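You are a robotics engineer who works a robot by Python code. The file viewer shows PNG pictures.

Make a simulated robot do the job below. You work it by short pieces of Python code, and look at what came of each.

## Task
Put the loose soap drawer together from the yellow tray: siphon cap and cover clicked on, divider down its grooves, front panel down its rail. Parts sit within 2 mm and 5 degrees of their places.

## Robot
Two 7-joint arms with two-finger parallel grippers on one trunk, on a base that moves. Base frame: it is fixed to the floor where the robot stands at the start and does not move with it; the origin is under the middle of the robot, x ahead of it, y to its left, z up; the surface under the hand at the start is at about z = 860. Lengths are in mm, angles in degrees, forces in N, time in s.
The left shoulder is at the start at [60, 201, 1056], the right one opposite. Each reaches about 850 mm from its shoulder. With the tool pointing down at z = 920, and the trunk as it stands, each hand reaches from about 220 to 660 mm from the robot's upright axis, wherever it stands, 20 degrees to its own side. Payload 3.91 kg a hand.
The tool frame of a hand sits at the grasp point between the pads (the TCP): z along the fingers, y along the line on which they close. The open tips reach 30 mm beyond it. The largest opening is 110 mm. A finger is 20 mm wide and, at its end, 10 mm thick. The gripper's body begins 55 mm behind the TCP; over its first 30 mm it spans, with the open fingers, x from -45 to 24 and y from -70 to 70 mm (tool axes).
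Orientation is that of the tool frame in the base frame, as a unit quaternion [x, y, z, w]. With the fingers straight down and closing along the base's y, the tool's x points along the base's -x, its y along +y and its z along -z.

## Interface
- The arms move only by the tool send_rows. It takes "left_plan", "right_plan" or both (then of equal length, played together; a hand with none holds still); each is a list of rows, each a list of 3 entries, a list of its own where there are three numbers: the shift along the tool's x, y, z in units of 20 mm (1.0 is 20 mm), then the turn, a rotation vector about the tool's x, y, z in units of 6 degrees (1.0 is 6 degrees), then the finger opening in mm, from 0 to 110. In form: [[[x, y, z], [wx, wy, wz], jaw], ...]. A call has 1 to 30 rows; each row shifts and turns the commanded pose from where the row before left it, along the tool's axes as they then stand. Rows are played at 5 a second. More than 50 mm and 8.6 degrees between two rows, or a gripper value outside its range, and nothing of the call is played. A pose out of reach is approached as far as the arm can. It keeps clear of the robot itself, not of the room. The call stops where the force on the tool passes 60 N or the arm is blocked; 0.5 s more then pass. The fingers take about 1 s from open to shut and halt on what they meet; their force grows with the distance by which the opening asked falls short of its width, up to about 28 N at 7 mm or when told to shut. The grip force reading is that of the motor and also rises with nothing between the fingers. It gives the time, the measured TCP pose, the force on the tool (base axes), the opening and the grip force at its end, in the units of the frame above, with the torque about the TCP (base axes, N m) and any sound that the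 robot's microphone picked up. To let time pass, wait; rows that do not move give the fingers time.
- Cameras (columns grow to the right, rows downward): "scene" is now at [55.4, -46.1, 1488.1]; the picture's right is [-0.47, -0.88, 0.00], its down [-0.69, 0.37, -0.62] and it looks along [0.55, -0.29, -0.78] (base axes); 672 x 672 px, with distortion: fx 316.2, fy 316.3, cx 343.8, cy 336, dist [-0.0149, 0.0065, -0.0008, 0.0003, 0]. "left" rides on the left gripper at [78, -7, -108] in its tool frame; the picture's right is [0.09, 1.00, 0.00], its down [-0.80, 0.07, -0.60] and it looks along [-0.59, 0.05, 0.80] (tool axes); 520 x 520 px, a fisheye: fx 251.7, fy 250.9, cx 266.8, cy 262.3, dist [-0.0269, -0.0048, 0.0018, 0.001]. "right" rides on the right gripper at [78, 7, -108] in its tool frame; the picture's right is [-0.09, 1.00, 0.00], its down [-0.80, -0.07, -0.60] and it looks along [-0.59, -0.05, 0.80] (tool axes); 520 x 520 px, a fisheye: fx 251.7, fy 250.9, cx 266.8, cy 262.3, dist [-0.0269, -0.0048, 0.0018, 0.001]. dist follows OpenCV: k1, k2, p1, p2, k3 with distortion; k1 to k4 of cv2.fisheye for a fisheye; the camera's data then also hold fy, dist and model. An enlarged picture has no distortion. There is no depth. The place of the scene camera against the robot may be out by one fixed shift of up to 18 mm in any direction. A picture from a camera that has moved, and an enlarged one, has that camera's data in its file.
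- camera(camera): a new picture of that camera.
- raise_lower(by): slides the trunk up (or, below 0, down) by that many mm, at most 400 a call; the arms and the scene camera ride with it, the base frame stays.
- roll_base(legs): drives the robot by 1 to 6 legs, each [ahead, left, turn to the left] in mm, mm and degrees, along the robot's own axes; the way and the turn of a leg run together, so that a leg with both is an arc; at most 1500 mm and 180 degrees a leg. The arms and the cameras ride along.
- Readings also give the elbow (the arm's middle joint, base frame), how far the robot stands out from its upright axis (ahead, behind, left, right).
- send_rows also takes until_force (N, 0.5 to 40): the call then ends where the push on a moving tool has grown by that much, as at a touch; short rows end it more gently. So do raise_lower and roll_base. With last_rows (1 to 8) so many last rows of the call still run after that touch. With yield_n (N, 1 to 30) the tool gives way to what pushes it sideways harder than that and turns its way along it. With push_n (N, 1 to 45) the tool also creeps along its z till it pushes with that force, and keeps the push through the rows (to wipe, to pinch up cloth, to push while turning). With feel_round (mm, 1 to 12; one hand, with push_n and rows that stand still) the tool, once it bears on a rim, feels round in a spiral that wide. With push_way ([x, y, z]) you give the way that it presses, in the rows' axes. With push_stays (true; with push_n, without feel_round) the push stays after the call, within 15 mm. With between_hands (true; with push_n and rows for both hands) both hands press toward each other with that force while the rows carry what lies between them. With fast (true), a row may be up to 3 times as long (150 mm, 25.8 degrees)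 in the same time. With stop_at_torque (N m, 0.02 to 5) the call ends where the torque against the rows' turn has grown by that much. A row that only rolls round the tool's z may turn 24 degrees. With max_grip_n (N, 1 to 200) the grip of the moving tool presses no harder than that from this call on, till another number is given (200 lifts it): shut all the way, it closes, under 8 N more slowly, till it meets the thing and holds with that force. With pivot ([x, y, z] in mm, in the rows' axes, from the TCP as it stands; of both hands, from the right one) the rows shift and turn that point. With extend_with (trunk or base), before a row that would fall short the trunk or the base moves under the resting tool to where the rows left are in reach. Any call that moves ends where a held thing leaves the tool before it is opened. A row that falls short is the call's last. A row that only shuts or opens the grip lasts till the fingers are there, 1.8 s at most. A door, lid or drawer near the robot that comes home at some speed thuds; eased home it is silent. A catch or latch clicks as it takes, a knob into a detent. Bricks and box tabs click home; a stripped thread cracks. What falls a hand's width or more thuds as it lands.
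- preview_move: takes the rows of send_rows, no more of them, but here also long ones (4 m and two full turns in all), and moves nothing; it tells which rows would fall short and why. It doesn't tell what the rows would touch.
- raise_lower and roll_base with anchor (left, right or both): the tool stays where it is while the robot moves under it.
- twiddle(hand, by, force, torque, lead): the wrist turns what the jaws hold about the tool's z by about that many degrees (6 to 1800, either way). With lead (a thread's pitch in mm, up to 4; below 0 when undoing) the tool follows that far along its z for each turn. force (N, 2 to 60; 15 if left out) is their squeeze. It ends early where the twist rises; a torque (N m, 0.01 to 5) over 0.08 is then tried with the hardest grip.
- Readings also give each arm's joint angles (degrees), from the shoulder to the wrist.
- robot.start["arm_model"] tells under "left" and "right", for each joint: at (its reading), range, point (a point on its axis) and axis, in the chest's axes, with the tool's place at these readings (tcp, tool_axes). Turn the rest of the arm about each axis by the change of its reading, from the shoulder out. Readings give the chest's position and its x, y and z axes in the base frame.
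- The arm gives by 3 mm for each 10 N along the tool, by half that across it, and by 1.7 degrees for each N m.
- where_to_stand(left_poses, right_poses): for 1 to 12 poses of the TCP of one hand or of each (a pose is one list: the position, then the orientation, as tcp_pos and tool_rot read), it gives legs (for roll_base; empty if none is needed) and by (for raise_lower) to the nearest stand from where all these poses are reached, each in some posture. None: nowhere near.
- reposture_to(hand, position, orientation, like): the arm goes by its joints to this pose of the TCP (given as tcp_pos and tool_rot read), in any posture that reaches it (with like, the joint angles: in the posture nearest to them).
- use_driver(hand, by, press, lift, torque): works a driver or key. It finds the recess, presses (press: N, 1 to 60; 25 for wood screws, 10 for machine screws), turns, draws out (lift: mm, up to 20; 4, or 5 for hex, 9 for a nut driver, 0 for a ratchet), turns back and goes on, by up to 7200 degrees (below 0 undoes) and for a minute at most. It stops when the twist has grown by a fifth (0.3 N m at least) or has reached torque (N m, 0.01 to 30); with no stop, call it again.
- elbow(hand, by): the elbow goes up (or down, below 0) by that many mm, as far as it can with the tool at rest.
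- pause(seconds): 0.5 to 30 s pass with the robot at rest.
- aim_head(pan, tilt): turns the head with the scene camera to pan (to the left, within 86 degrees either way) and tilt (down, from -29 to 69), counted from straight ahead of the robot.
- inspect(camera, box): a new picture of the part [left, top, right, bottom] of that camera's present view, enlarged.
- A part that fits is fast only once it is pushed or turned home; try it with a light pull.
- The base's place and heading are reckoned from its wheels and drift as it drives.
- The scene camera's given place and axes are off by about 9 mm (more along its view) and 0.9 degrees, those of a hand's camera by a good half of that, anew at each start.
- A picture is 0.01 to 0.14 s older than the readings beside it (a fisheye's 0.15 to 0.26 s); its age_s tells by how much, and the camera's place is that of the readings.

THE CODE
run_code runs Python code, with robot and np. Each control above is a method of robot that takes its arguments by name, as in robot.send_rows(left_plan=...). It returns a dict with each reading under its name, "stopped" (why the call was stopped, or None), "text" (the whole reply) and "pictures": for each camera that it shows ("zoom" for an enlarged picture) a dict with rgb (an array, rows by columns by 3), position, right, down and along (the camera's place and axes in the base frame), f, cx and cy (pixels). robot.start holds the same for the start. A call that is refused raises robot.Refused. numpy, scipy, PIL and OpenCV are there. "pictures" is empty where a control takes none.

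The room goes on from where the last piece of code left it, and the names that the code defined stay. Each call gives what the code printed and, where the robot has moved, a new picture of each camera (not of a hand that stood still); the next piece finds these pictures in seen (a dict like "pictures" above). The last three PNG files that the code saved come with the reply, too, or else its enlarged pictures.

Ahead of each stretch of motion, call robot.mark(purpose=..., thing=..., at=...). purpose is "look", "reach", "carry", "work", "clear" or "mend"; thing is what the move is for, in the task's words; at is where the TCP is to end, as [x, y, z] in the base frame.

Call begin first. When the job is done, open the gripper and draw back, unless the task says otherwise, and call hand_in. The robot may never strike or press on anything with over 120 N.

Request:
begin()

```text
The code runs in /workdir/runs/start0.
clock: 0.0
left_tcp_pos: [443.7, 41.8, 1114.4]
left_tool_rot: [0.0, 1.0, 0.0, -0.001]
left_force: [-0.1, 0.8, 0.2]
left_wrist_torque: [-0.04, 0.03, -0.03]
left_grip_width: 110.1
left_grasp_force: 0.1
left_joint angles: [-31.7, 27.7, 0.4, 82.2, -17.3, 81.5, 36.4]
left_elbow: [192.6, 226.3, 1365.3]
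right_tcp_pos: [361.6, -402.9, 1156.9]
right_tool_rot: [0.0, 1.0, 0.001, -0.002]
right_force: [0.3, -0.4, 0.2]
right_wrist_torque: [-0.02, 0.01, -0.01]
right_grip_width: 110.1
right_grasp_force: 0.1
right_joint angles: [14.4, 0.0, -1.2, 86.3, -19.3, 88.2, -15.9]
right_elbow: [63.9, -316.6, 1372.3]
trunk travel left (down, up): [-500.0, 90.0]
robot x, y, heading: [-2.2, 1.4, 0.0]
stands out: [496.0, 287.0, 297.0, 473.0]
chest position: [1.2, -0.6, 1055.9]
chest axes: [[1.0, 0.0, -0.0014], [0.0, 1.0, 0.0008], [0.0014, -0.0008, 1.0]]
head pan, tilt: [-28.3, 51.6]
at 0 s; pictures: scene, right, left
```

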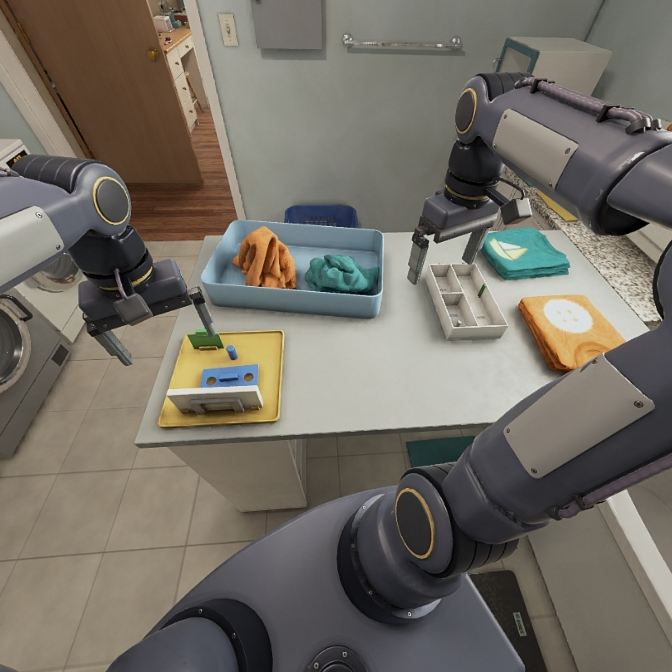

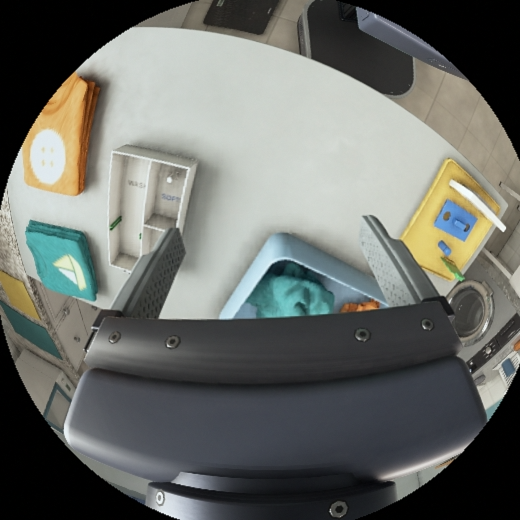

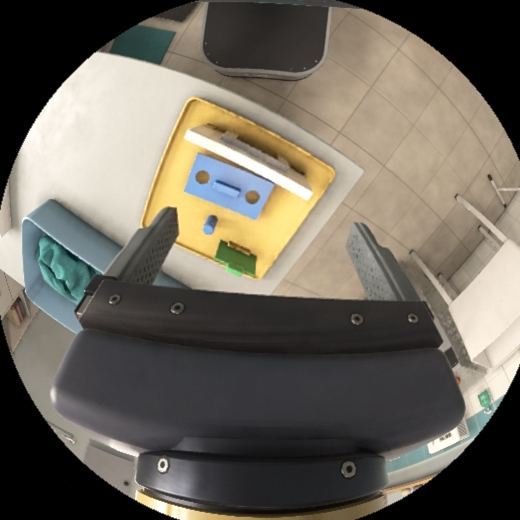

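```python
from PIL import Image
import cv2
print(robot.start.keys())
for k,v in robot.start['pictures'].items():
    print(k,{a:(b if a!='rgb' else b.shape) for a,b in v.items()})
print(robot.start['arm_model'])
def insp(cam,box,name):
    r=robot.inspect(camera=cam,box=box)
    p=r['pictures']['zoom']
    Image.fromarray(p['rgb']).save(name)
    print(name,{a:(b if a!='rgb' else b.shape) for a,b in p.items()})
    return p
zs_tray=insp('scene',[155,310,295,450],'a.png')
zs_dr=insp('scene',[405,245,525,365],'b.png')
zr_dr=insp('right',[80,135,220,275],'c.png')
```

```text
dict_keys(['stopped', 'text', 'clock', 'left_tcp_pos', 'left_tool_rot', 'left_force', 'left_wrist_torque', 'left_grip_width', 'left_grasp_force', 'left_joint angles', 'left_elbow', 'right_tcp_pos', 'right_tool_rot', 'right_force', 'right_wrist_torque', 'right_grip_width', 'right_grasp_force', 'right_joint angles', 'right_elbow', 'trunk travel left (down, up)', 'robot x, y, heading', 'stands out', 'chest position', 'chest axes', 'head pan, tilt', 'pictures', 'arm_model'])
scene {'position': array([  55.4,  -46.1, 1488.1]), 'right': array([-0.4748, -0.8801,  0.    ]), 'down': array([-0.6906,  0.3726, -0.6199]), 'along': array([ 0.5456, -0.2944, -0.7847]), 'f': 316.2, 'cx': 343.8, 'cy': 336.0, 'fy': 316.3, 'dist': array([-0.0149,  0.0065, -0.0008,  0.0003,  0.    ]), 'model': 'radial', 'age_s': 0.023, 'rgb': (672, 672, 3)}
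right {'position': array([ 283.6, -396.1, 1267. ]), 'right': array([0.0886, 0.9961, 0.0015]), 'down': array([ 0.8018, -0.0722,  0.5932]), 'along': array([ 0.591 , -0.0514, -0.8051]), 'f': 251.7, 'cx': 266.8, 'cy': 262.3, 'fy': 250.9, 'dist': array([-0.0269, -0.0048,  0.0018,  0.001 ]), 'model': 'fisheye', 'age_s': 0.175, 'rgb': (520, 520, 3)}
left {'position': array([ 366.5,   35.6, 1222.1]), 'right': array([-8.96e-02,  9.96e-01, -6.00e-04]), 'down': array([0.8014, 0.0724, 0.5938]), 'along': array([ 0.5915,  0.0527, -0.8047]), 'f': 251.7, 'cx': 266.8, 'cy': 262.3, 'fy': 250.9, 'dist': array([-0.0269, -0.0048,  0.0018,  0.001 ]), 'model': 'fisheye', 'age_s': 0.242, 'rgb': (520, 520, 3)}
{'left': {'at': [-31.75, 27.72, 0.44, 82.16, -17.29, 81.5, 36.45], 'range': [[-129.0, 129.0], [-84.0, 118.0], [-147.0, 147.0], [2.0, 152.0], [-164.0, 164.0], [-115.0, 115.0], [-172.0, 172.0]], 'point': [[58.7, 146.9, -151.0], [58.5, 202.2, 0.2], [98.5, 209.7, 93.0], [191.7, 227.3, 309.8], [271.2, 168.7, 295.2], [440.1, 44.0, 264.2], [440.2, 43.9, 194.2]], 'axis': [[-0.0014, 0.3436, 0.9391], [0.5266, 0.7986, -0.2914], [-0.3943, -0.0743, -0.916], [0.5324, 0.794, -0.2936], [-0.7959, 0.5876, 0.1459], [0.594, 0.8045, 0.0005], [-0.0019, 0.0008, 1.0]], 'slides': [False, False, False, False, False, False, False], 'tcp': [440.4, 43.8, 59.2], 'tool_axes': [[-1.0, -0.0001, -0.0019], [-0.0001, 1.0, -0.0008], [0.0019, -0.0008, -1.0]]}, 'right': {'at': [14.37, -0.02, -1.16, 86.3, -19.28, 88.21, -15.86], 'range': [[-129.0, 129.0], [-84.0, 118.0], [-147.0, 147.0], [2.0, 152.0], [-164.0, 164.0], [-115.0, 115.0], [-172.0, 172.0]], 'point': [[58.7, -145.5, -150.8], [58.5, -200.6, 0.5], [58.3, -235.3, 95.7], [57.9, -316.2, 318.1], [153.9, -343.5, 315.1], [357.9, -401.5, 308.9], [358.1, -401.5, 238.9]], 'axis':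 [[0.0014, 0.3422, -0.9396], [0.2478, 0.9102, 0.3318], [-0.0016, -0.3421, 0.9397], [0.2673, 0.9053, 0.3301], [0.9615, -0.2732, -0.0292], [0.2733, 0.9619, 0.0001], [0.002, -0.0005, -1.0]], 'slides': [False, False, False, False, False, False, False], 'tcp': [358.3, -401.6, 103.9], 'tool_axes': [[-1.0, 0.0001, -0.002], [0.0001, 1.0, -0.0005], [0.002, -0.0005, -1.0]]}}
a.png {'position': array([  55.4,  -46.1, 1488.1]), 'right': array([-0.4748, -0.8801,  0.    ]), 'down': array([-0.6906,  0.3726, -0.6199]), 'along': array([ 0.5456, -0.2944, -0.7847]), 'f': 1504.4, 'cx': 904.4, 'cy': 124.7, 'age_s': 0.023, 'rgb': (672, 672, 3)}
b.png {'position': array([  55.4,  -46.1, 1488.1]), 'right': array([-0.4748, -0.8801,  0.    ]), 'down': array([-0.6906,  0.3726, -0.6199]), 'along': array([ 0.5456, -0.2944, -0.7847]), 'f': 1760.0, 'cx': -340.7, 'cy': 508.5, 'age_s': 0.023, 'rgb': (672, 672, 3)}
c.png {'position': array([ 283.6, -396.1, 1267. ]), 'right': array([0.0886, 0.9961, 0.0015]), 'down': array([ 0.8018, -0.0722,  0.5932]), 'along': array([ 0.591 , -0.0514, -0.8051]), 'f': 578.0, 'cx': 628.6, 'cy': 456.1, 'age_s': 0.175, 'rgb': (520, 520, 3)}
at 0 s; pictures: a.png, b.png, c.png
```

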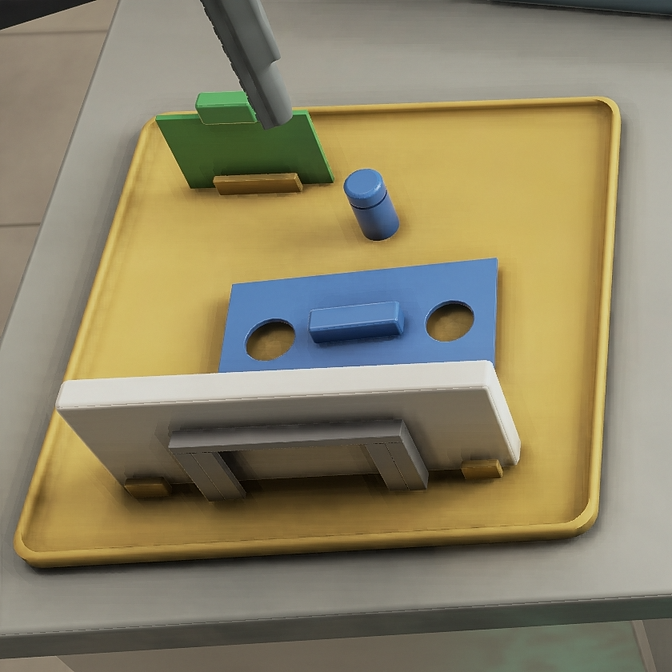

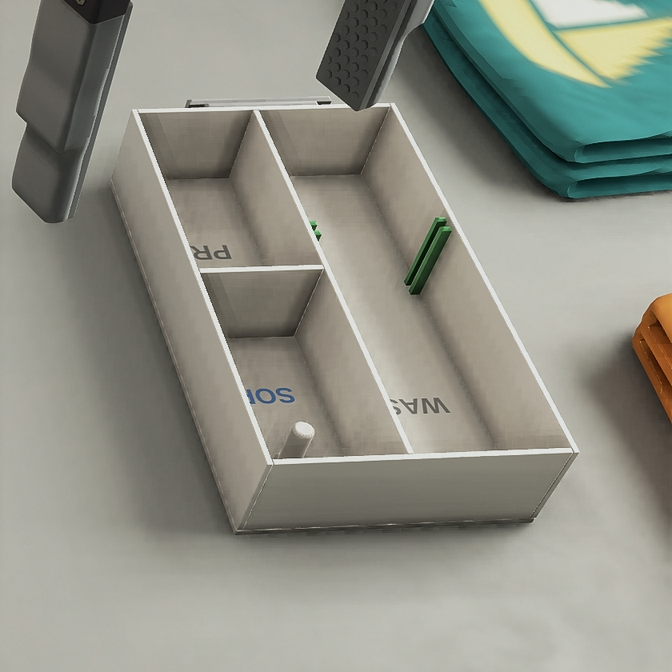

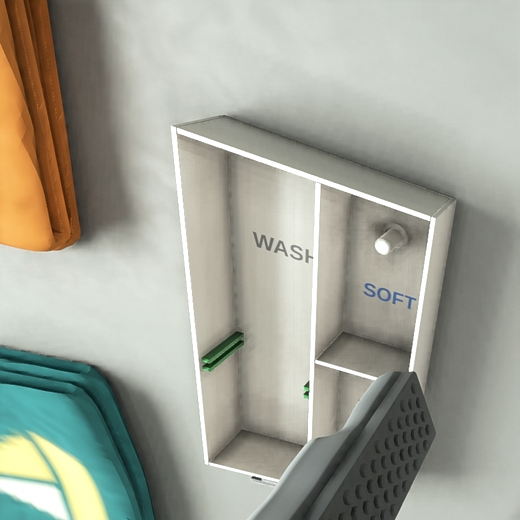

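```python
zl_tray=insp('left',[165,110,335,280],'a.png')
zl_pan=insp('left',[180,110,320,210],'b.png')
zl_div=insp('left',[195,205,275,285],'c.png')
```

```text
a.png {'position': array([ 366.5,   35.6, 1222.1]), 'right': array([-8.96e-02,  9.96e-01, -6.00e-04]), 'down': array([0.8014, 0.0724, 0.5938]), 'along': array([ 0.5915,  0.0527, -0.8047]), 'f': 621.7, 'cx': 316.3, 'cy': 473.2, 'age_s': 0.242, 'rgb': (520, 520, 3)}
b.png {'position': array([ 366.5,   35.6, 1222.1]), 'right': array([-8.96e-02,  9.96e-01, -6.00e-04]), 'down': array([0.8014, 0.0724, 0.5938]), 'along': array([ 0.5915,  0.0527, -0.8047]), 'f': 772.2, 'cx': 326.4, 'cy': 629.4, 'age_s': 0.242, 'rgb': (520, 520, 3)}
c.png {'position': array([ 366.5,   35.6, 1222.1]), 'right': array([-8.96e-02,  9.96e-01, -6.00e-04]), 'down': array([0.8014, 0.0724, 0.5938]), 'along': array([ 0.5915,  0.0527, -0.8047]), 'f': 1559.4, 'cx': 467.6, 'cy': 374.4, 'age_s': 0.242, 'rgb': (520, 520, 3)}
at 0 s; pictures: a.png, b.png, c.png
```

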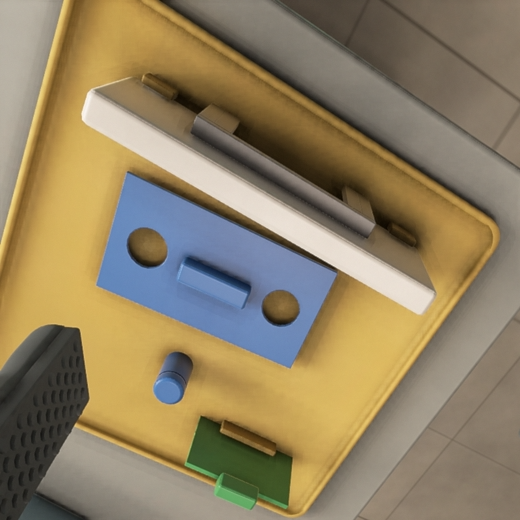

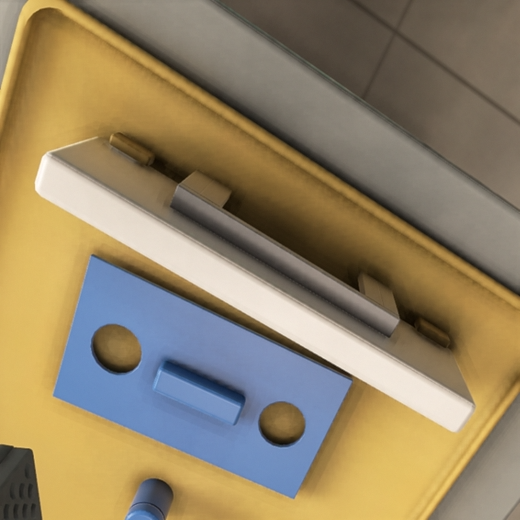

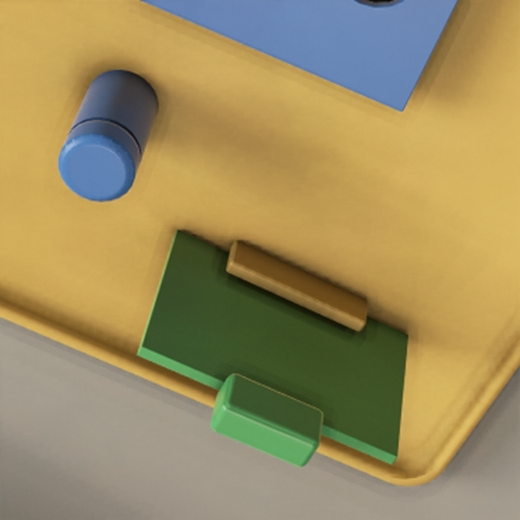

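```python
zs_rail=insp('scene',[422,250,482,310],'a.png')
zs_peg=insp('scene',[436,290,496,350],'b.png')
zs_pan=insp('scene',[160,345,270,425],'c.png')
```

```text
a.png {'position': array([  55.4,  -46.1, 1488.1]), 'right': array([-0.4748, -0.8801,  0.    ]), 'down': array([-0.6906,  0.3726, -0.6199]), 'along': array([ 0.5456, -0.2944, -0.7847]), 'f': 3520.1, 'cx': -870.7, 'cy': 960.1, 'age_s': 0.023, 'rgb': (672, 672, 3)}
b.png {'position': array([  55.4,  -46.1, 1488.1]), 'right': array([-0.4748, -0.8801,  0.    ]), 'down': array([-0.6906,  0.3726, -0.6199]), 'along': array([ 0.5456, -0.2944, -0.7847]), 'f': 3525.0, 'cx': -1029.0, 'cy': 513.9, 'age_s': 0.023, 'rgb': (672, 672, 3)}
c.png {'position': array([  55.4,  -46.1, 1488.1]), 'right': array([-0.4748, -0.8801,  0.    ]), 'down': array([-0.6906,  0.3726, -0.6199]), 'along': array([ 0.5456, -0.2944, -0.7847]), 'f': 1913.3, 'cx': 1118.9, 'cy': 37.5, 'age_s': 0.023, 'rgb': (672, 672, 3)}
at 0 s; pictures: a.png, b.png, c.png
```

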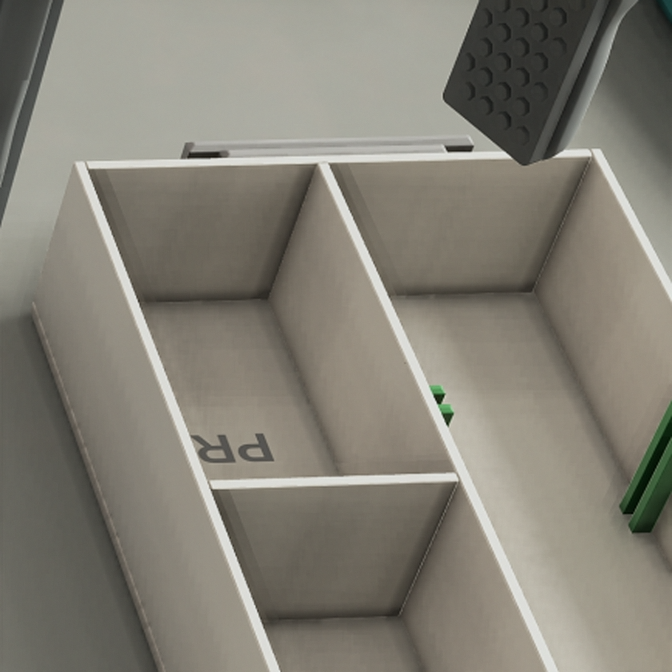

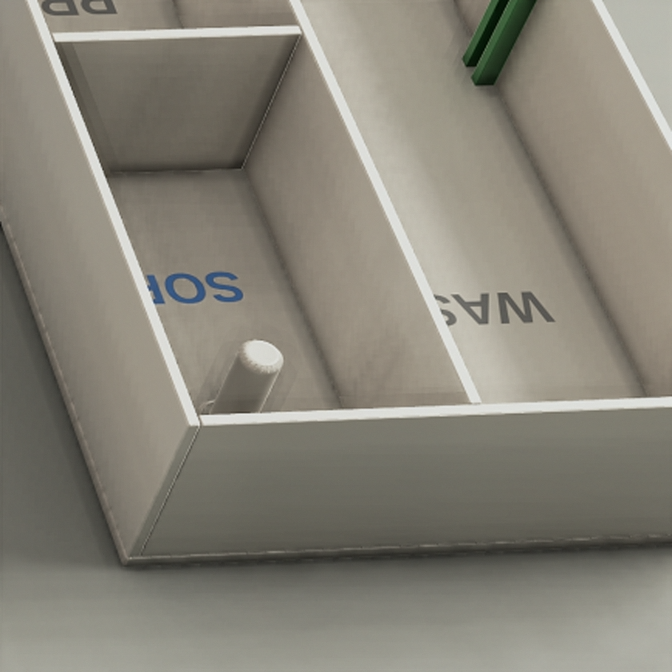

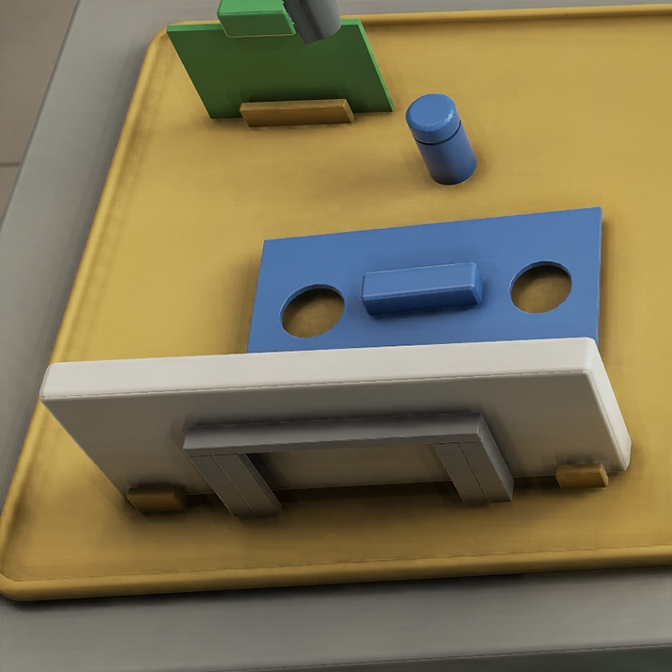

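```python
from scipy.spatial.transform import Rotation as Rot
np.set_printoptions(precision=1,suppress=True,linewidth=160)
def ray(p,u,v):
    f=p['f']; fy=p.get('fy',f)
    x=(u-p['cx'])/f; y=(v-p['cy'])/fy
    m=p.get('model')
    if m=='fisheye':
        td=np.hypot(x,y); k=p['dist']; t=td
        for _ in range(20):
            t=td/(1+k[0]*t**2+k[1]*t**4+k[2]*t**6+k[3]*t**8)
        s=np.sin(t)/max(td,1e-9)
        d=np.array([x*s,y*s,np.cos(t)])
    elif m=='radial':
        K=np.array([[f,0,p['cx']],[0,fy,p['cy']],[0,0,1.]])
        q=cv2.undistortPoints(np.array([[[u,v]]],float),K,np.array(p['dist']))[0,0]
        d=np.array([q[0],q[1],1])
    else: d=np.array([x,y,1.])
    D=d[0]*np.array(p['right'])+d[1]*np.array(p['down'])+d[2]*np.array(p['along'])
    return np.array(p['position'],float),D/np.linalg.norm(D)
def atz(p,u,v,z):
    o,d=ray(p,u,v); return o+d*(z-o[2])/d[2]
def tri(*obs):
    A=np.zeros((3,3));b=np.zeros(3);R=[]
    for p,u,v in obs:
        o,d=ray(p,u,v);M=np.eye(3)-np.outer(d,d);A+=M;b+=M@o;R.append((o,M))
    X=np.linalg.solve(A,b)
    return X,[round(float(np.linalg.norm(M@(X-o))),1) for o,M in R]
def proj(p,X):
    X=np.atleast_2d(X)-np.array(p['position'])
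    c=np.stack([X@np.array(p['right']),X@np.array(p['down']),X@np.array(p['along'])],1)
    m=p.get('model'); f=p['f']; fy=p.get('fy',f)
    if m=='fisheye':
        r=np.hypot(c[:,0],c[:,1]); t=np.arctan2(r,c[:,2]);k=p['dist']
        td=t*(1+k[0]*t**2+k[1]*t**4+k[2]*t**6+k[3]*t**8)
        x=c[:,0]/r*td;y=c[:,1]/r*td
    else:
        x=c[:,0]/c[:,2];y=c[:,1]/c[:,2]
        if m=='radial':
            k=p['dist'];r2=x*x+y*y;g=1+k[0]*r2+k[1]*r2**2
            x,y=x*g+2*k[2]*x*y+k[3]*(r2+2*x*x),y*g+k[2]*(r2+2*y*y)+2*k[3]*x*y
    return np.stack([x*f+p['cx'],y*fy+p['cy']],1)
print('drawer')
for n,a,b in [('near-left top',(271,461),(434,218)),('near-right top',(577,452),(173,127)),('far right top',(393,104),(207,463)),('mid T',(324,268),(316,361)),('near T',(413,455),(317,182)),('peg top',(303,430),(382,246)),('near-left bot',(236,532),(456,200)),('near right bot',(533,521),(224,115))]:
    print(n,*tri((zs_dr,*a),(zr_dr,*b)))
print('tray')
for n,a,b in [('cap top',(363,183),(169,389)),('cover far-right',(497,259),(97,286)),('cover far-left',(233,284),(291,367)),('hole R',(450,321),(147,247)),('hole L',(270,339),(280,307)),('div topL',(156,117),(288,505)),('div botR',(333,182),(202,417)),('div botL',(191,188),(292,457)),('panel top R far',(490,362),(83,118)),('panel top L far',(62,381),(424,314)),('panel top R near',(488,385),(90,92)),('panel top L near',(56,406),(436,293))]:
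    print(n,*tri((zs_tray,*a),(zl_tray,*b)))
```

```text
drawer
near-left top [ 368.1 -525.5  885.4] [0.7, 0.7]
near-right top [ 308.2 -660.5  879.6] [4.9, 4.9]
far right top [ 609.7 -866.9  783.1] [1.8, 1.8]
mid T [ 471.8 -659.8  854.5] [0.6, 0.6]
near T [ 343.9 -593.3  876.4] [2.5, 2.5]
peg top [ 390.7 -576.6  854.9] [1.9, 1.9]
near-left bot [ 369.6 -524.5  832.2] [1.0, 1.0]
near right bot [ 307.6 -658.7  829.9] [4.7, 4.7]
tray
cap top [522.8 -23.1 943.4] [2.8, 2.8]
cover far-right [487.6 -65.2 901.2] [4.6, 4.6]
cover far-left [514.5  40.7 922.5] [6.0, 6.0]
hole R [464.6 -36.5 902.7] [5.3, 5.3]
hole L [485.4  33.6 913.6] [6.8, 6.8]
div topL [ 542.1   40.  1006. ] [2.1, 2.1]
div botR [553.1 -10.3 917.6] [3.8, 3.8]
div botL [556.1  43.3 945.5] [4.9, 4.9]
panel top R far [403.3 -45.7 952.4] [4.7, 4.7]
panel top L far [466.1 100.2 962.1] [8.4, 8.4]
panel top R near [394.5 -42.  951.2] [5.1, 5.1]
panel top L near [457.4 104.4 959.5] [8.7, 8.7]
at 0 s; pictures: none, as the robot has not moved
```

```python
print('drawer')
for n,a,b,z in [('near-left top',(271,461),(434,218),910),('near-right top',(577,452),(173,127),910),('far right top',(393,104),(207,463),910),('mid T',(324,268),(316,361),910),('near T',(413,455),(317,182),910),('peg top',(303,430),(382,246),895),('near-left bot',(236,532),(456,200),860),('near right bot',(533,521),(224,115),860)]:
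    print(n,atz(zs_dr,*a,z),atz(zr_dr,*b,z))
print('far left top',atz(zs_dr,134,110,910))
print('tray')
for n,a,b,z in [('cap top',(363,183),(169,389),900),('cap bot',(380,224),(177,368),864),('cover far-right',(497,259),(97,286),870),('cover far-left',(233,284),(291,367),870),('hole R',(450,321),(147,247),870),('hole L',(270,339),(280,307),870),('div topL',(156,117),(288,505),905),('div botR',(333,182),(202,417),864),('div botL',(191,188),(292,457),864),('panel top R far',(490,362),(83,118),930),('panel top L far',(62,381),(424,314),930),('panel top R near',(488,385),(90,92),930),('panel top L near',(56,406),(436,293),930),('tray near L corner',(20,555),(497,228),870),('tray far L',(152,110),(297,515),870)]:
    print(n,atz(zs_tray,*a,z),atz(zl_tray,*b,z))
```

```text
drawer
near-left top [ 355.9 -505.5  910. ] [ 362.1 -517.5  910. ]
near-right top [ 297.4 -624.6  910. ] [ 303.8 -644.3  910. ]
far right top [ 511.2 -718.4  910. ] [ 523. -744.  910.]
mid T [ 435.8 -605.8  910. ] [ 446.1 -624.6  910. ]
near T [ 329.6 -561.4  910. ] [ 337.1 -578.1  910. ]
peg top [ 370.9 -541.9  895. ] [ 378.9 -560.   895. ]
near-left bot [ 357.  -503.8  860. ] [ 363.3 -516.8  860. ]
near right bot [ 298.2 -626.1  860. ] [ 303.2 -644.6  860. ]
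far left top [ 570.3 -598.9  910. ]
tray
cap top [557.  -19.4 900. ] [550.  -34.7 900. ]
cap bot [558.5 -18.1 864. ] [554.8 -36.7 864. ]
cover far-right [506.1 -62.9 870. ] [503.2 -79.1 870. ]
cover far-left [552.9  54.1 870. ] [544.6  35.5 870. ]
hole R [483.1 -31.8 870. ] [478.4 -48.9 870. ]
hole L [513.8  45.8 870. ] [506.3  26.5 870. ]
div topL [641.3  59.5 905. ] [627.2  40.1 905. ]
div botR [595.6  -4.4 864. ] [589.9 -21.5 864. ]
div botL [626.3  60.6 864. ] [617.2  40.8 864. ]
panel top R far [414.3 -41.8 930. ] [409.2 -57.  930. ]
panel top L far [490.3 118.1 930. ] [479.7  98.7 930. ]
panel top R near [404.2 -37.5 930. ] [399.7 -52.9 930. ]
panel top L near [479.4 122.2 930. ] [468.7 102.4 930. ]
tray near L corner [458.4 165.6 870. ] [451.  141.9 870. ]
tray far L [682.4  66.7 870. ] [664.9  47.9 870. ]
at 0 s; pictures: none, as the robot has not moved
```

```python
P=robot.start['pictures']
for uv in [(137,442),(300,432),(470,422),(205,237),(400,233),(560,230),(655,325)]:
    print('scene table',uv,atz(P['scene'],*uv,860))
for uv in [(364,171),(200,80),(100,54),(272,293)]:
    print('left table',uv,atz(P['left'],*uv,860))
for uv in [(150,28),(250,41),(330,70),(420,123),(470,168)]:
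    print('right table',uv,atz(P['right'],*uv,860))
for a,b in [((212,68),(313,70)),((320,68),(405,90))]:
    print('base',tri((P['left'],*a),(P['right'],*b)))
def qdown(yaw):
    # yaw 0: tool x = -base x, y=+y
    R=Rot.from_euler('z',yaw,degrees=True)*Rot.from_quat([0,1,0,0])
    return R
def pose(p,yaw): return list(map(float,p))+list(map(float,qdown(yaw).as_quat()))
poses=[pose([440,23,930],-25),pose([603,10,920],-25),pose([552,-35,890],-25),pose([492,-11,880],-20),pose([379,-560,900],-25),pose([470,-680,920],-25),pose([553,-690,1000],-25)]
r=robot.where_to_stand(right_poses=poses)
print(r)
insp('left',[170,0,370,200],'a.png');insp('right',[260,0,460,200],'b.png');insp('scene',[130,400,530,672],'c.png')
```

```text
scene table (137, 442) [450.3 213.8 860. ]
scene table (300, 432) [314.4 -84.1 860. ]
scene table (470, 422) [ 165.3 -405.   860. ]
scene table (205, 237) [1089.5  -71.2  860. ]
scene table (400, 233) [ 795.2 -663.2  860. ]
scene table (560, 230) [  547.8 -1163.4   860. ]
scene table (655, 325) [  136.4 -1016.7   860. ]
left table (364, 171) [445.1 192.3 860. ]
left table (200, 80) [331.  -59.6 860. ]
left table (100, 54) [ 254.8 -234.4  860. ]
left table (272, 293) [707.1  76.3 860. ]
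right table (150, 28) [  97.6 -567.6  860. ]
right table (250, 41) [ 169.4 -410.6  860. ]
right table (330, 70) [ 225.9 -293.3  860. ]
right table (420, 123) [ 303.1 -127.4  860. ]
right table (470, 168) [376.5  21.3 860. ]
base (array([ 171.5, -194.4,  176.1]), [39.6, 39.6])
base (array([182.3, 220.5, 204.2]), [2.6, 2.6])
{'stopped': None, 'text': 'legs: None\nby: None', 'legs': None, 'by': None, 'pictures': {}}
a.png {'position': array([ 366.5,   35.6, 1222.1]), 'right': array([-0.1,  1. , -0. ]), 'down': array([0.8, 0.1, 0.6]), 'along': array([ 0.6,  0.1, -0.8]), 'f': 121.2, 'cx': 259.8, 'cy': 259.8, 'age_s': 0.242, 'rgb': (520, 520, 3)}
b.png {'position': array([ 283.6, -396.1, 1267. ]), 'right': array([0.1, 1. , 0. ]), 'down': array([ 0.8, -0.1,  0.6]), 'along': array([ 0.6, -0.1, -0.8]), 'f': 237.1, 'cx': 11.4, 'cy': 508.3, 'age_s': 0.175, 'rgb': (520, 520, 3)}
c.png {'position': array([  55.4,  -46.1, 1488.1]), 'right': array([-0.5, -0.9,  0. ]), 'down': array([-0.7,  0.4, -0.6]), 'along': array([ 0.5, -0.3, -0.8]), 'f': 526.3, 'cx': 359.3, 'cy': 89.0, 'age_s': 0.023, 'rgb': (672, 672, 3)}
at 0 s; pictures: scene, a.png, b.png, c.png
```

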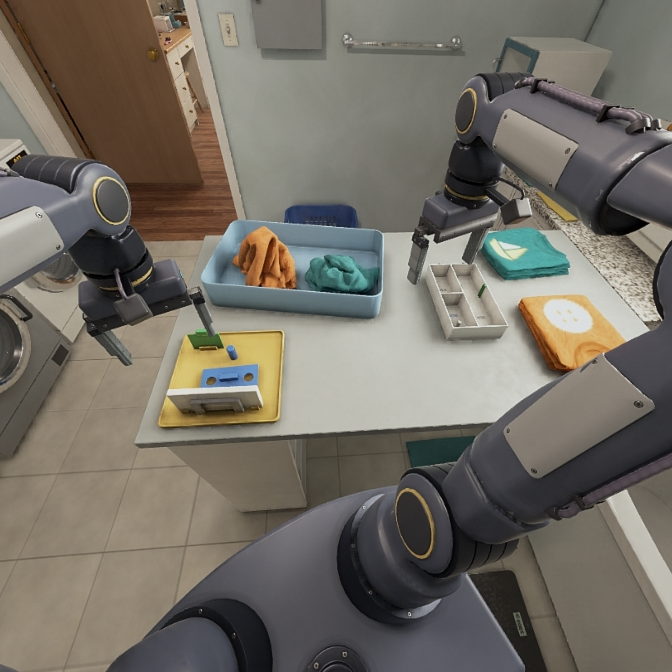

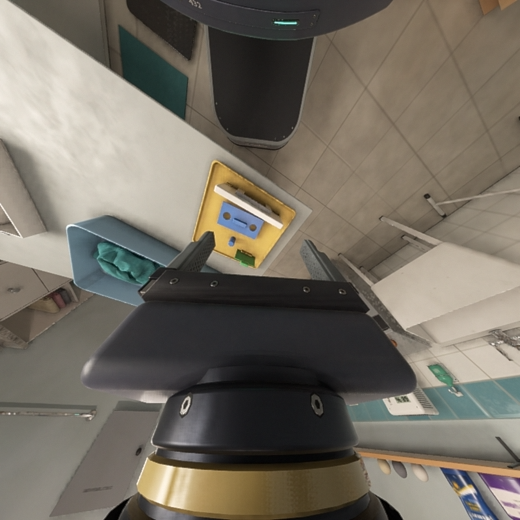

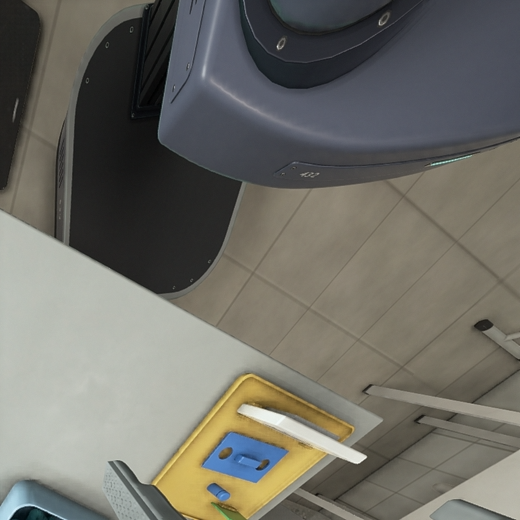

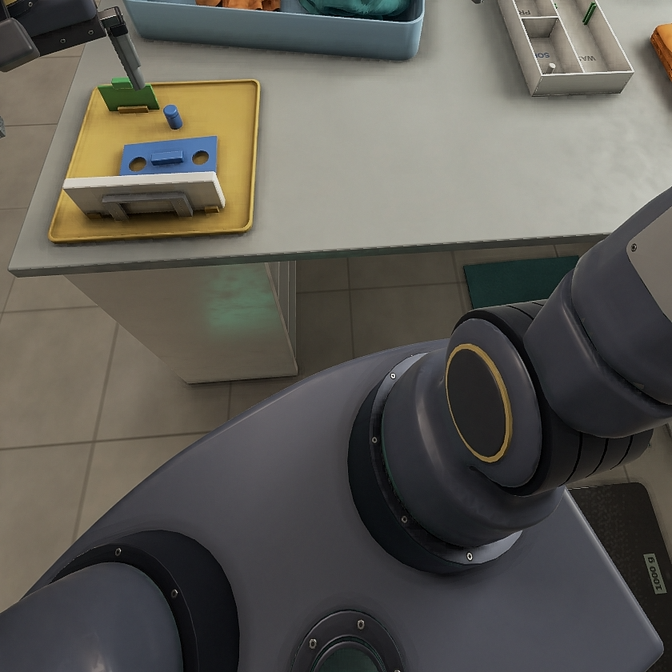

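```python
def wts(l=None,r=None):
    kw={}
    if l: kw['left_poses']=l
    if r: kw['right_poses']=r
    o=robot.where_to_stand(**kw); return o['legs'],o['by']
tray=poses[:4]; dr=poses[4:]
print('R drawer',wts(r=dr))
print('R peg',wts(r=dr[:1]))
print('R groove',wts(r=dr[1:2]))
print('R rail',wts(r=dr[2:]))
print('R tray',wts(r=tray))
print('R tray+peg',wts(r=tray+dr[:1]))
print('R tray+peg+groove',wts(r=tray+dr[:2]))
print('R panel+rail',wts(r=tray[:1]+dr[2:]))
print('L drawer',wts(l=dr))
print('L peg',wts(l=dr[:1]))
print('L tray R drawer',wts(l=tray,r=dr))
za=robot.inspect(camera='left',box=[170,0,370,200])['pictures']['zoom']
zb=robot.inspect(camera='right',box=[260,0,460,200])['pictures']['zoom']
zc=robot.inspect(camera='scene',box=[130,400,530,672])['pictures']['zoom']
print('led',tri((za,286,22),(zb,450,160)))
print('corner',tri((zc,660,645),(zb,172,0)))
for z in (800,850,900,950): print(z,atz(zb,160,143,z),atz(zb,300,187,z),atz(zc,660,645,z),atz(zc,568,488,z),atz(zc,400,348,z),atz(zc,250,405,z))
```

```text
R drawer ([[1050.0, -675.0, 0.0], [0.0, 0.0, -90.0]], -100.0)
R peg ([], 0.0)
R groove ([[0.0, -75.0, 0.0]], 0.0)
R rail ([[1125.0, -675.0, 0.0], [0.0, 0.0, -60.0]], 0.0)
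R tray ([[75.0, 75.0, 0.0]], 0.0)
R tray+peg ([[75.0, 75.0, 0.0]], 0.0)
R tray+peg+groove ([[0.0, -75.0, 0.0], [0.0, 0.0, 30.0]], -100.0)
R panel+rail (None, None)
L drawer ([[975.0, -675.0, 0.0], [0.0, 0.0, 60.0]], -100.0)
L peg ([[0.0, 0.0, -90.0]], 0.0)
L tray R drawer (None, None)
led (array([183.4,  58.8, 864.8]), [1.5, 1.5])
corner (array([ -81.7, -216.8,  754.5]), [94.3, 94.3])
800 [ 123.6 -210.1  800. ] [170.9 -30.3 800. ] [-162.2 -239.   800. ] [ -35.8 -244.   800. ] [ 162.1 -159.2  800. ] [191.9  20.6 800. ]
850 [ 140.7 -230.1  850. ] [183.  -69.5 850. ] [-146.4 -225.   850. ] [ -29.1 -229.7  850. ] [ 154.4 -151.   850. ] [182.   15.7 850. ]
900 [ 157.8 -250.   900. ] [ 195.1 -108.6  900. ] [-130.6 -211.   900. ] [ -22.5 -215.3  900. ] [ 146.6 -142.8  900. ] [172.1  10.9 900. ]
950 [ 175.  -269.9  950. ] [ 207.1 -147.8  950. ] [-114.8 -197.   950. ] [ -15.9 -200.9  950. ] [ 138.9 -134.5  950. ] [162.2   6.  950. ]
at 0 s; pictures: scene, 027_zoom.png, 028_zoom.png, 029_zoom.png
```

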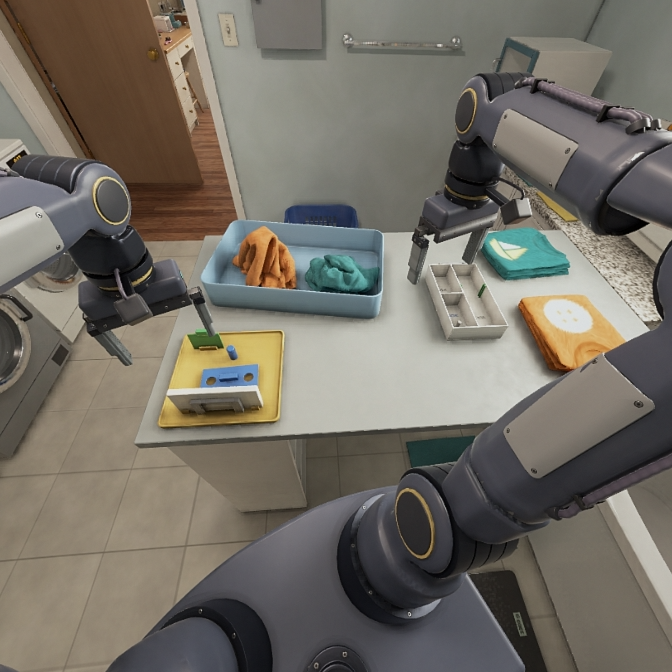

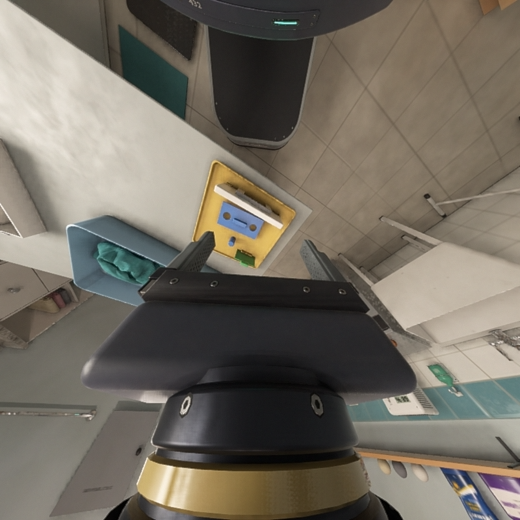

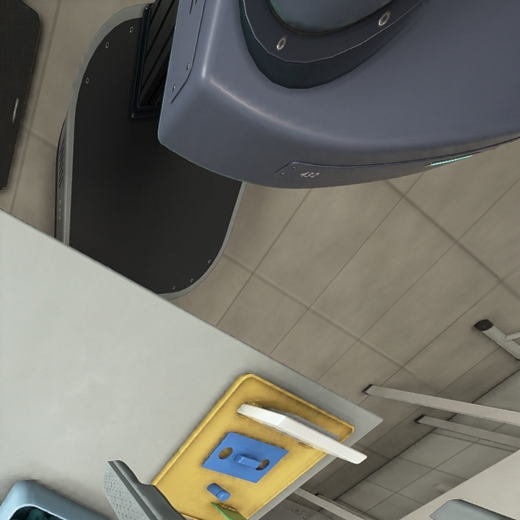

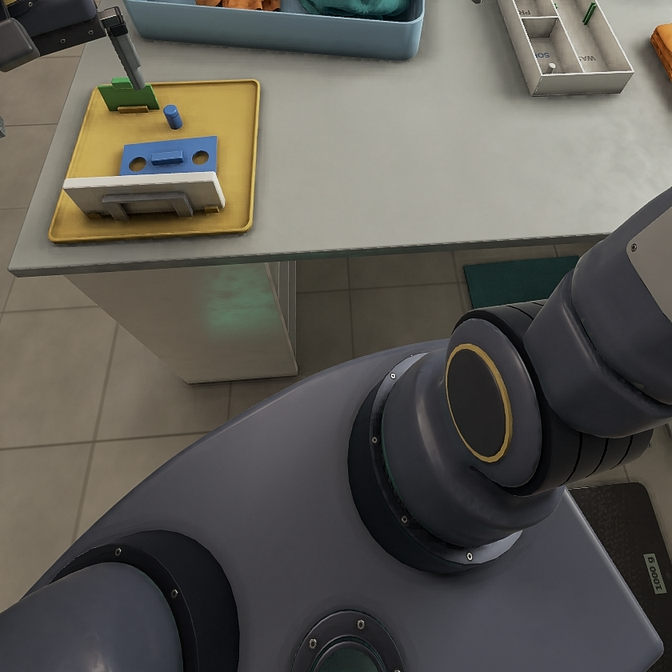

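```python
S=robot.start
def rowfor(p0,R0,p1,R1,jaw):
    d=R0.inv().apply(np.array(p1,float)-p0)/20
    w=np.degrees((R0.inv()*R1).as_rotvec())/6
    return [list(map(float,d)),list(map(float,w)),float(jaw)]
p0=np.array(S['right_tcp_pos']);R0=Rot.from_quat(S['right_tool_rot'])
sh=np.array([60,-201,0.])
for az,yaw in [(-42,65.5),(-62,45),(0,0),(-20,-20)]:
  for z in (850,930):
    for d in (560,590,610,630):
        p=sh+[d*np.cos(np.radians(az)),d*np.sin(np.radians(az)),z]
        r=robot.preview_move(right_plan=[rowfor(p0,R0,p,qdown(yaw),50)])
        print(az,yaw,z,d,r['text'][:260].replace('\n',' | '))
```

```text
-42 65.5 850 560 every row is in reach
-42 65.5 850 590 every row is in reach
-42 65.5 850 610 every row is in reach
-42 65.5 850 630 every row is in reach
-42 65.5 930 560 every row is in reach
-42 65.5 930 590 every row is in reach
-42 65.5 930 610 every row is in reach
-42 65.5 930 630 every row is in reach
-62 45 850 560 every row is in reach
-62 45 850 590 every row is in reach
-62 45 850 610 every row is in reach
-62 45 850 630 every row is in reach
-62 45 930 560 every row is in reach
-62 45 930 590 every row is in reach
-62 45 930 610 every row is in reach
-62 45 930 630 every row is in reach
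0 0 850 560 every row is in reach
0 0 850 590 every row is in reach
0 0 850 610 every row is in reach
0 0 850 630 every row is in reach
0 0 930 560 every row is in reach
0 0 930 590 every row is in reach
0 0 930 610 every row is in reach
0 0 930 630 every row is in reach
-20 -20 850 560 every row is in reach
-20 -20 850 590 every row is in reach
-20 -20 850 610 every row is in reach
-20 -20 850 630 every row is in reach
-20 -20 930 560 every row is in reach
-20 -20 930 590 every row is in reach
-20 -20 930 610 every row is in reach
-20 -20 930 630 every row is in reach
at 0 s; pictures: scene
```

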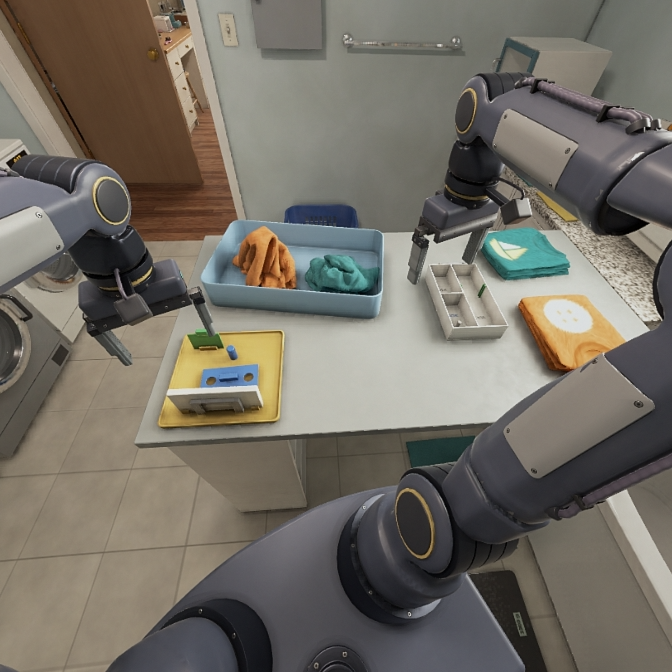

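```python
pl0=np.array(S['left_tcp_pos']);Rl0=Rot.from_quat(S['left_tool_rot'])
def test(bx,by,h,dz):
    Rb=Rot.from_euler('z',-h,degrees=True)
    for n,p,yaw in [('cap',[552,-35,915],0),('cover',[492,-11,905],68),('div',[603,10,930],65.5),('divhi',[603,10,1010],65.5),('panel',[440,23,945],65.5),('peg',[379,-560,915],-24.5),('groove',[470,-680,925],65.5),('rail',[569,-688,945],65.5),('railhi',[569,-688,1020],65.5)]:
        q=Rb.apply(np.array(p)-[bx,by,dz])
        r=robot.preview_move(right_plan=[[[0,0,0],[0,0,0],50],rowfor(p0,R0,q,qdown(yaw-h),50)],left_plan=[rowfor(pl0,Rl0,[300,400,1100],qdown(0),110),[[0,0,0],[0,0,0],110]])
        print(n,q,round(np.hypot(*(q-sh)[:2])),r['text'][:300].replace('\n',' | '))
test(34,-111,0,80)
test(-24,-147,20,80)
for uv in [(306,507),(243,512),(472,575),(515,572),(540,668),(408,443)]:
    X=atz(P['scene'],*uv,0); print(uv,X,'u,w',0.91*X[0]-.415*X[1],.415*X[0]+.91*X[1])
for uv in [(212,68),(265,77),(320,68),(329,8),(205,8)]:
    print(uv,[atz(P['left'],*uv,z) for z in (150,200,250)])
for uv in [(160,297),(205,275),(228,230),(58,230),(70,100),(120,10)]:
    print(uv,[atz(zb,*uv,z) for z in (150,200,250)])
```

```text
cap [518.  76. 835.] 535 every row is in reach
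cover [458. 100. 825.] 499 every row is in reach
div [569. 121. 850.] 602 every row is in reach
divhi [569. 121. 930.] 602 every row is in reach
panel [406. 134. 865.] 482 every row is in reach
peg [ 345. -449.  835.] 378 every row is in reach
groove [ 436. -569.  845.] 526 every row is in reach
rail [ 535. -577.  865.] 606 every row is in reach
railhi [ 535. -577.  940.] 606 every row is in reach
cap [579.6 -91.8 835. ] 531 every row is in reach
cover [531.4 -48.7 825. ] 495 every row is in reach
div [642.9 -66.9 850. ] 598 every row is in reach
divhi [642.9 -66.9 930. ] 598 every row is in reach
panel [494.2   1.1 865. ] 479 every row is in reach
peg [ 237.4 -525.9  835. ] 370 every row is in reach
groove [ 281.9 -669.8  845. ] 519 every row is in reach
rail [ 372.2 -711.2  865. ] 598 every row is in reach
railhi [ 372.2 -711.2  940. ] 598 every row is in reach
(306, 507) [357.  -27.6   0. ] u,w 336.2943889789709 123.02558886703615
(243, 512) [464.3 212.6   0. ] u,w 334.3296265843995 386.12035214459524
(472, 575) [-151.9 -483.8    0. ] u,w 62.59014775349971 -503.32570939686457
(515, 572) [-222.8 -633.6    0. ] u,w 60.16746861476426 -669.0291645070635
(540, 668) [-443.8 -510.4   -0. ] u,w -192.03624990436106 -648.6643693187541
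(408, 443) [ 376.4 -565.2    0. ] u,w 577.1021393927252 -358.1100435285365
(212, 68) [array([ 207.6, -199.8,  150. ]), array([ 215.1, -188.8,  200. ]), array([ 222.5, -177.8,  250. ])]
(265, 77) [array([243.9,  16.8, 150. ]), array([249.6,  17.7, 200. ]), array([255.3,  18.5, 250. ])]
(320, 68) [array([169.8, 231. , 150. ]), array([178.9, 221.9, 200. ]), array([188.1, 212.8, 250. ])]
(329, 8) [array([-147.1,  241.7,  150. ]), array([-123.2,  232.1,  200. ]), array([-99.2, 222.5, 250. ])]
(205, 8) [array([-101.9, -258.5,  150. ]), array([ -80.1, -244.7,  200. ]), array([ -58.2, -231. ,  250. ])]
(160, 297) [array([226.6, 138. , 150. ]), array([229.1, 114.1, 200. ]), array([231.7,  90.1, 250. ])]
(205, 275) [array([182.5, 274.5, 150. ]), array([187. , 244.4, 200. ]), array([191.5, 214.4, 250. ])]
(228, 230) [array([ 83.1, 306.4, 150. ]), array([ 92.1, 274.9, 200. ]), array([101.1, 243.5, 250. ])]
(58, 230) [array([  36. , -225.6,  150. ]), array([  47.1, -233.2,  200. ]), array([  58.2, -240.9,  250. ])]
(70, 100) [array([-186. , -200.9,  150. ]), array([-165. , -209.7,  200. ]), array([-144. , -218.4,  250. ])]
(120, 10) [array([-290.1,  -93. ,  150. ]), array([-264.4, -106.6,  200. ]), array([-238.8, -120.1,  250. ])]
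at 0 s; pictures: scene
```

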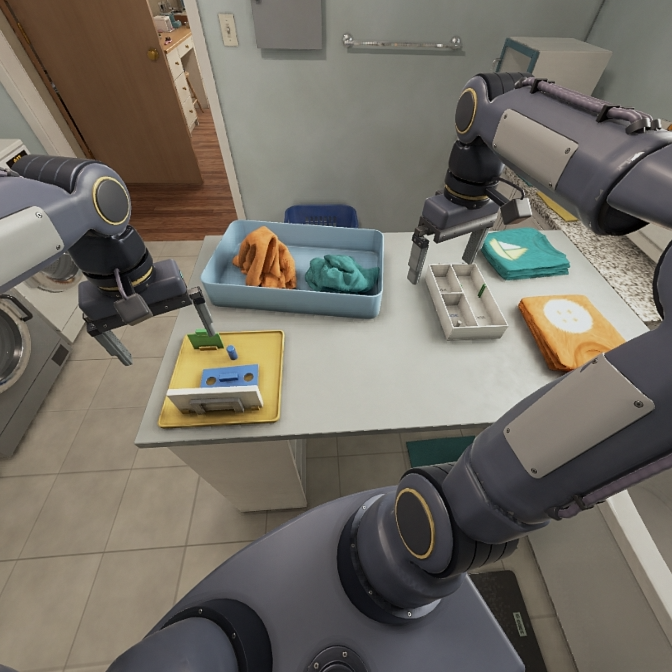

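```python
import pickle
from scipy.spatial.transform import Slerp
ST={'r':robot.start}
LOG=[]
def upd(r,show=True):
    ST['r']=r
    if show:
        print('t',r.get('clock'),'stopped',r['stopped'])
        for h in ('right',):
            R=Rot.from_quat(r[h+'_tool_rot'])
            e=(R*Rot.from_quat([0,1,0,0]).inv()).as_euler('zyx',degrees=True)
            print(h,r[h+'_tcp_pos'],'yaw,pitch,roll',np.round(e,2).tolist(),'F',r[h+'_force'],'T',r[h+'_wrist_torque'],'w',r[h+'_grip_width'],'g',r[h+'_grasp_force'])
            print('  joints',r[h+'_joint angles'],'chest',r['chest position'])
        for l in r['text'].split('\n'):
            if any(k in l.lower() for k in ('sound','click','short','mean','felt','touch','heard')): print('  >>',l)
    return r
def cur(h='right'):
    r=ST['r'];return np.array(r[h+'_tcp_pos'],float),Rot.from_quat(r[h+'_tool_rot'])
PIC={}
def snap(name,cam='right',box=None,save=None):
    r=robot.camera(camera=cam) if box is None else robot.inspect(camera=cam,box=[int(b) for b in box])
    p=dict(r['pictures'][cam if box is None else 'zoom'])
    if cam!='scene':
        src=r if (cam+'_tcp_pos') in r else ST['r']
        p['tcp']=np.array(src[cam+'_tcp_pos'],float);p['rot']=np.array(src[cam+'_tool_rot'],float)
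    p['cam']=cam
    PIC[name]=p
    Image.fromarray(p['rgb']).save(f'{name}.png' if save is None else save)
    return p
robot.mark(purpose='reach',thing='siphon cap',at=[552,-35,915])
r=upd(robot.raise_lower(by=70))
snap('r0',cam='right');snap('l0',cam='left')
snap('r0z',cam='right',box=[90,130,220,260]);snap('l0z',cam='left',box=[180,100,330,250])
r=upd(robot.roll_base(legs=[[36,-112,0]]))
print(r['text'])
```

```text
t 1.4 stopped None
right [360.7, -403.7, 1227.4] yaw,pitch,roll [-0.0, 0.23, 0.11] F [-0.6, -0.1, -0.6] T [0.01, 0.01, 0.0] w 110.1 g 0.1
  joints [15.3, 0.0, -0.3, 86.3, -19.2, 88.3, -15.9] chest [2.6, -1.0, 1126.3]
t 2.5 stopped None
right [396.7, -520.6, 1227.0] yaw,pitch,roll [-0.11, 0.11, 0.23] F [0.2, -0.5, -0.2] T [0.04, 0.02, -0.01] w 110.1 g 0.0
  joints [15.1, -0.2, -0.1, 86.4, -19.3, 88.4, -15.6] chest [39.4, -119.0, 1126.1]
clock: 2.5
left_tcp_pos: [479.7, -75.5, 1183.6]
left_tool_rot: [0.001, 1.0, 0.003, -0.002]
left_force: [0.9, -0.6, 0.2]
left_wrist_torque: [0.05, 0.01, -0.01]
left_grip_width: 110.1
left_grasp_force: 0.1
left_joint angles: [-31.9, 27.4, 0.1, 82.5, -17.1, 81.5, 36.2]
left_elbow: [228.5, 116.9, 1434.8]
right_tcp_pos: [396.7, -520.6, 1227.0]
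right_tool_rot: [0.001, 1.0, 0.002, -0.001]
right_force: [0.2, -0.5, -0.2]
right_wrist_torque: [0.04, 0.02, -0.01]
right_grip_width: 110.1
right_grasp_force: 0.0
right_joint angles: [15.1, -0.2, -0.1, 86.4, -19.3, 88.4, -15.6]
right_elbow: [92.0, -429.9, 1442.1]
trunk travel left (down, up): [-570.0, 20.0]
robot x, y, heading: [31.7, -114.5, 0.2]
stands out: [497.0, 287.0, 291.0, 477.0]
chest position: [39.4, -119.0, 1126.1]
chest axes: [[1.0, 0.0002, -0.0027], [-0.0002, 1.0, 0.0052], [0.0027, -0.0052, 1.0]]
head pan, tilt: [-28.4, 51.6]
at 2 s; pictures: scene, right, left, l0.png, r0z.png, l0z.png
```

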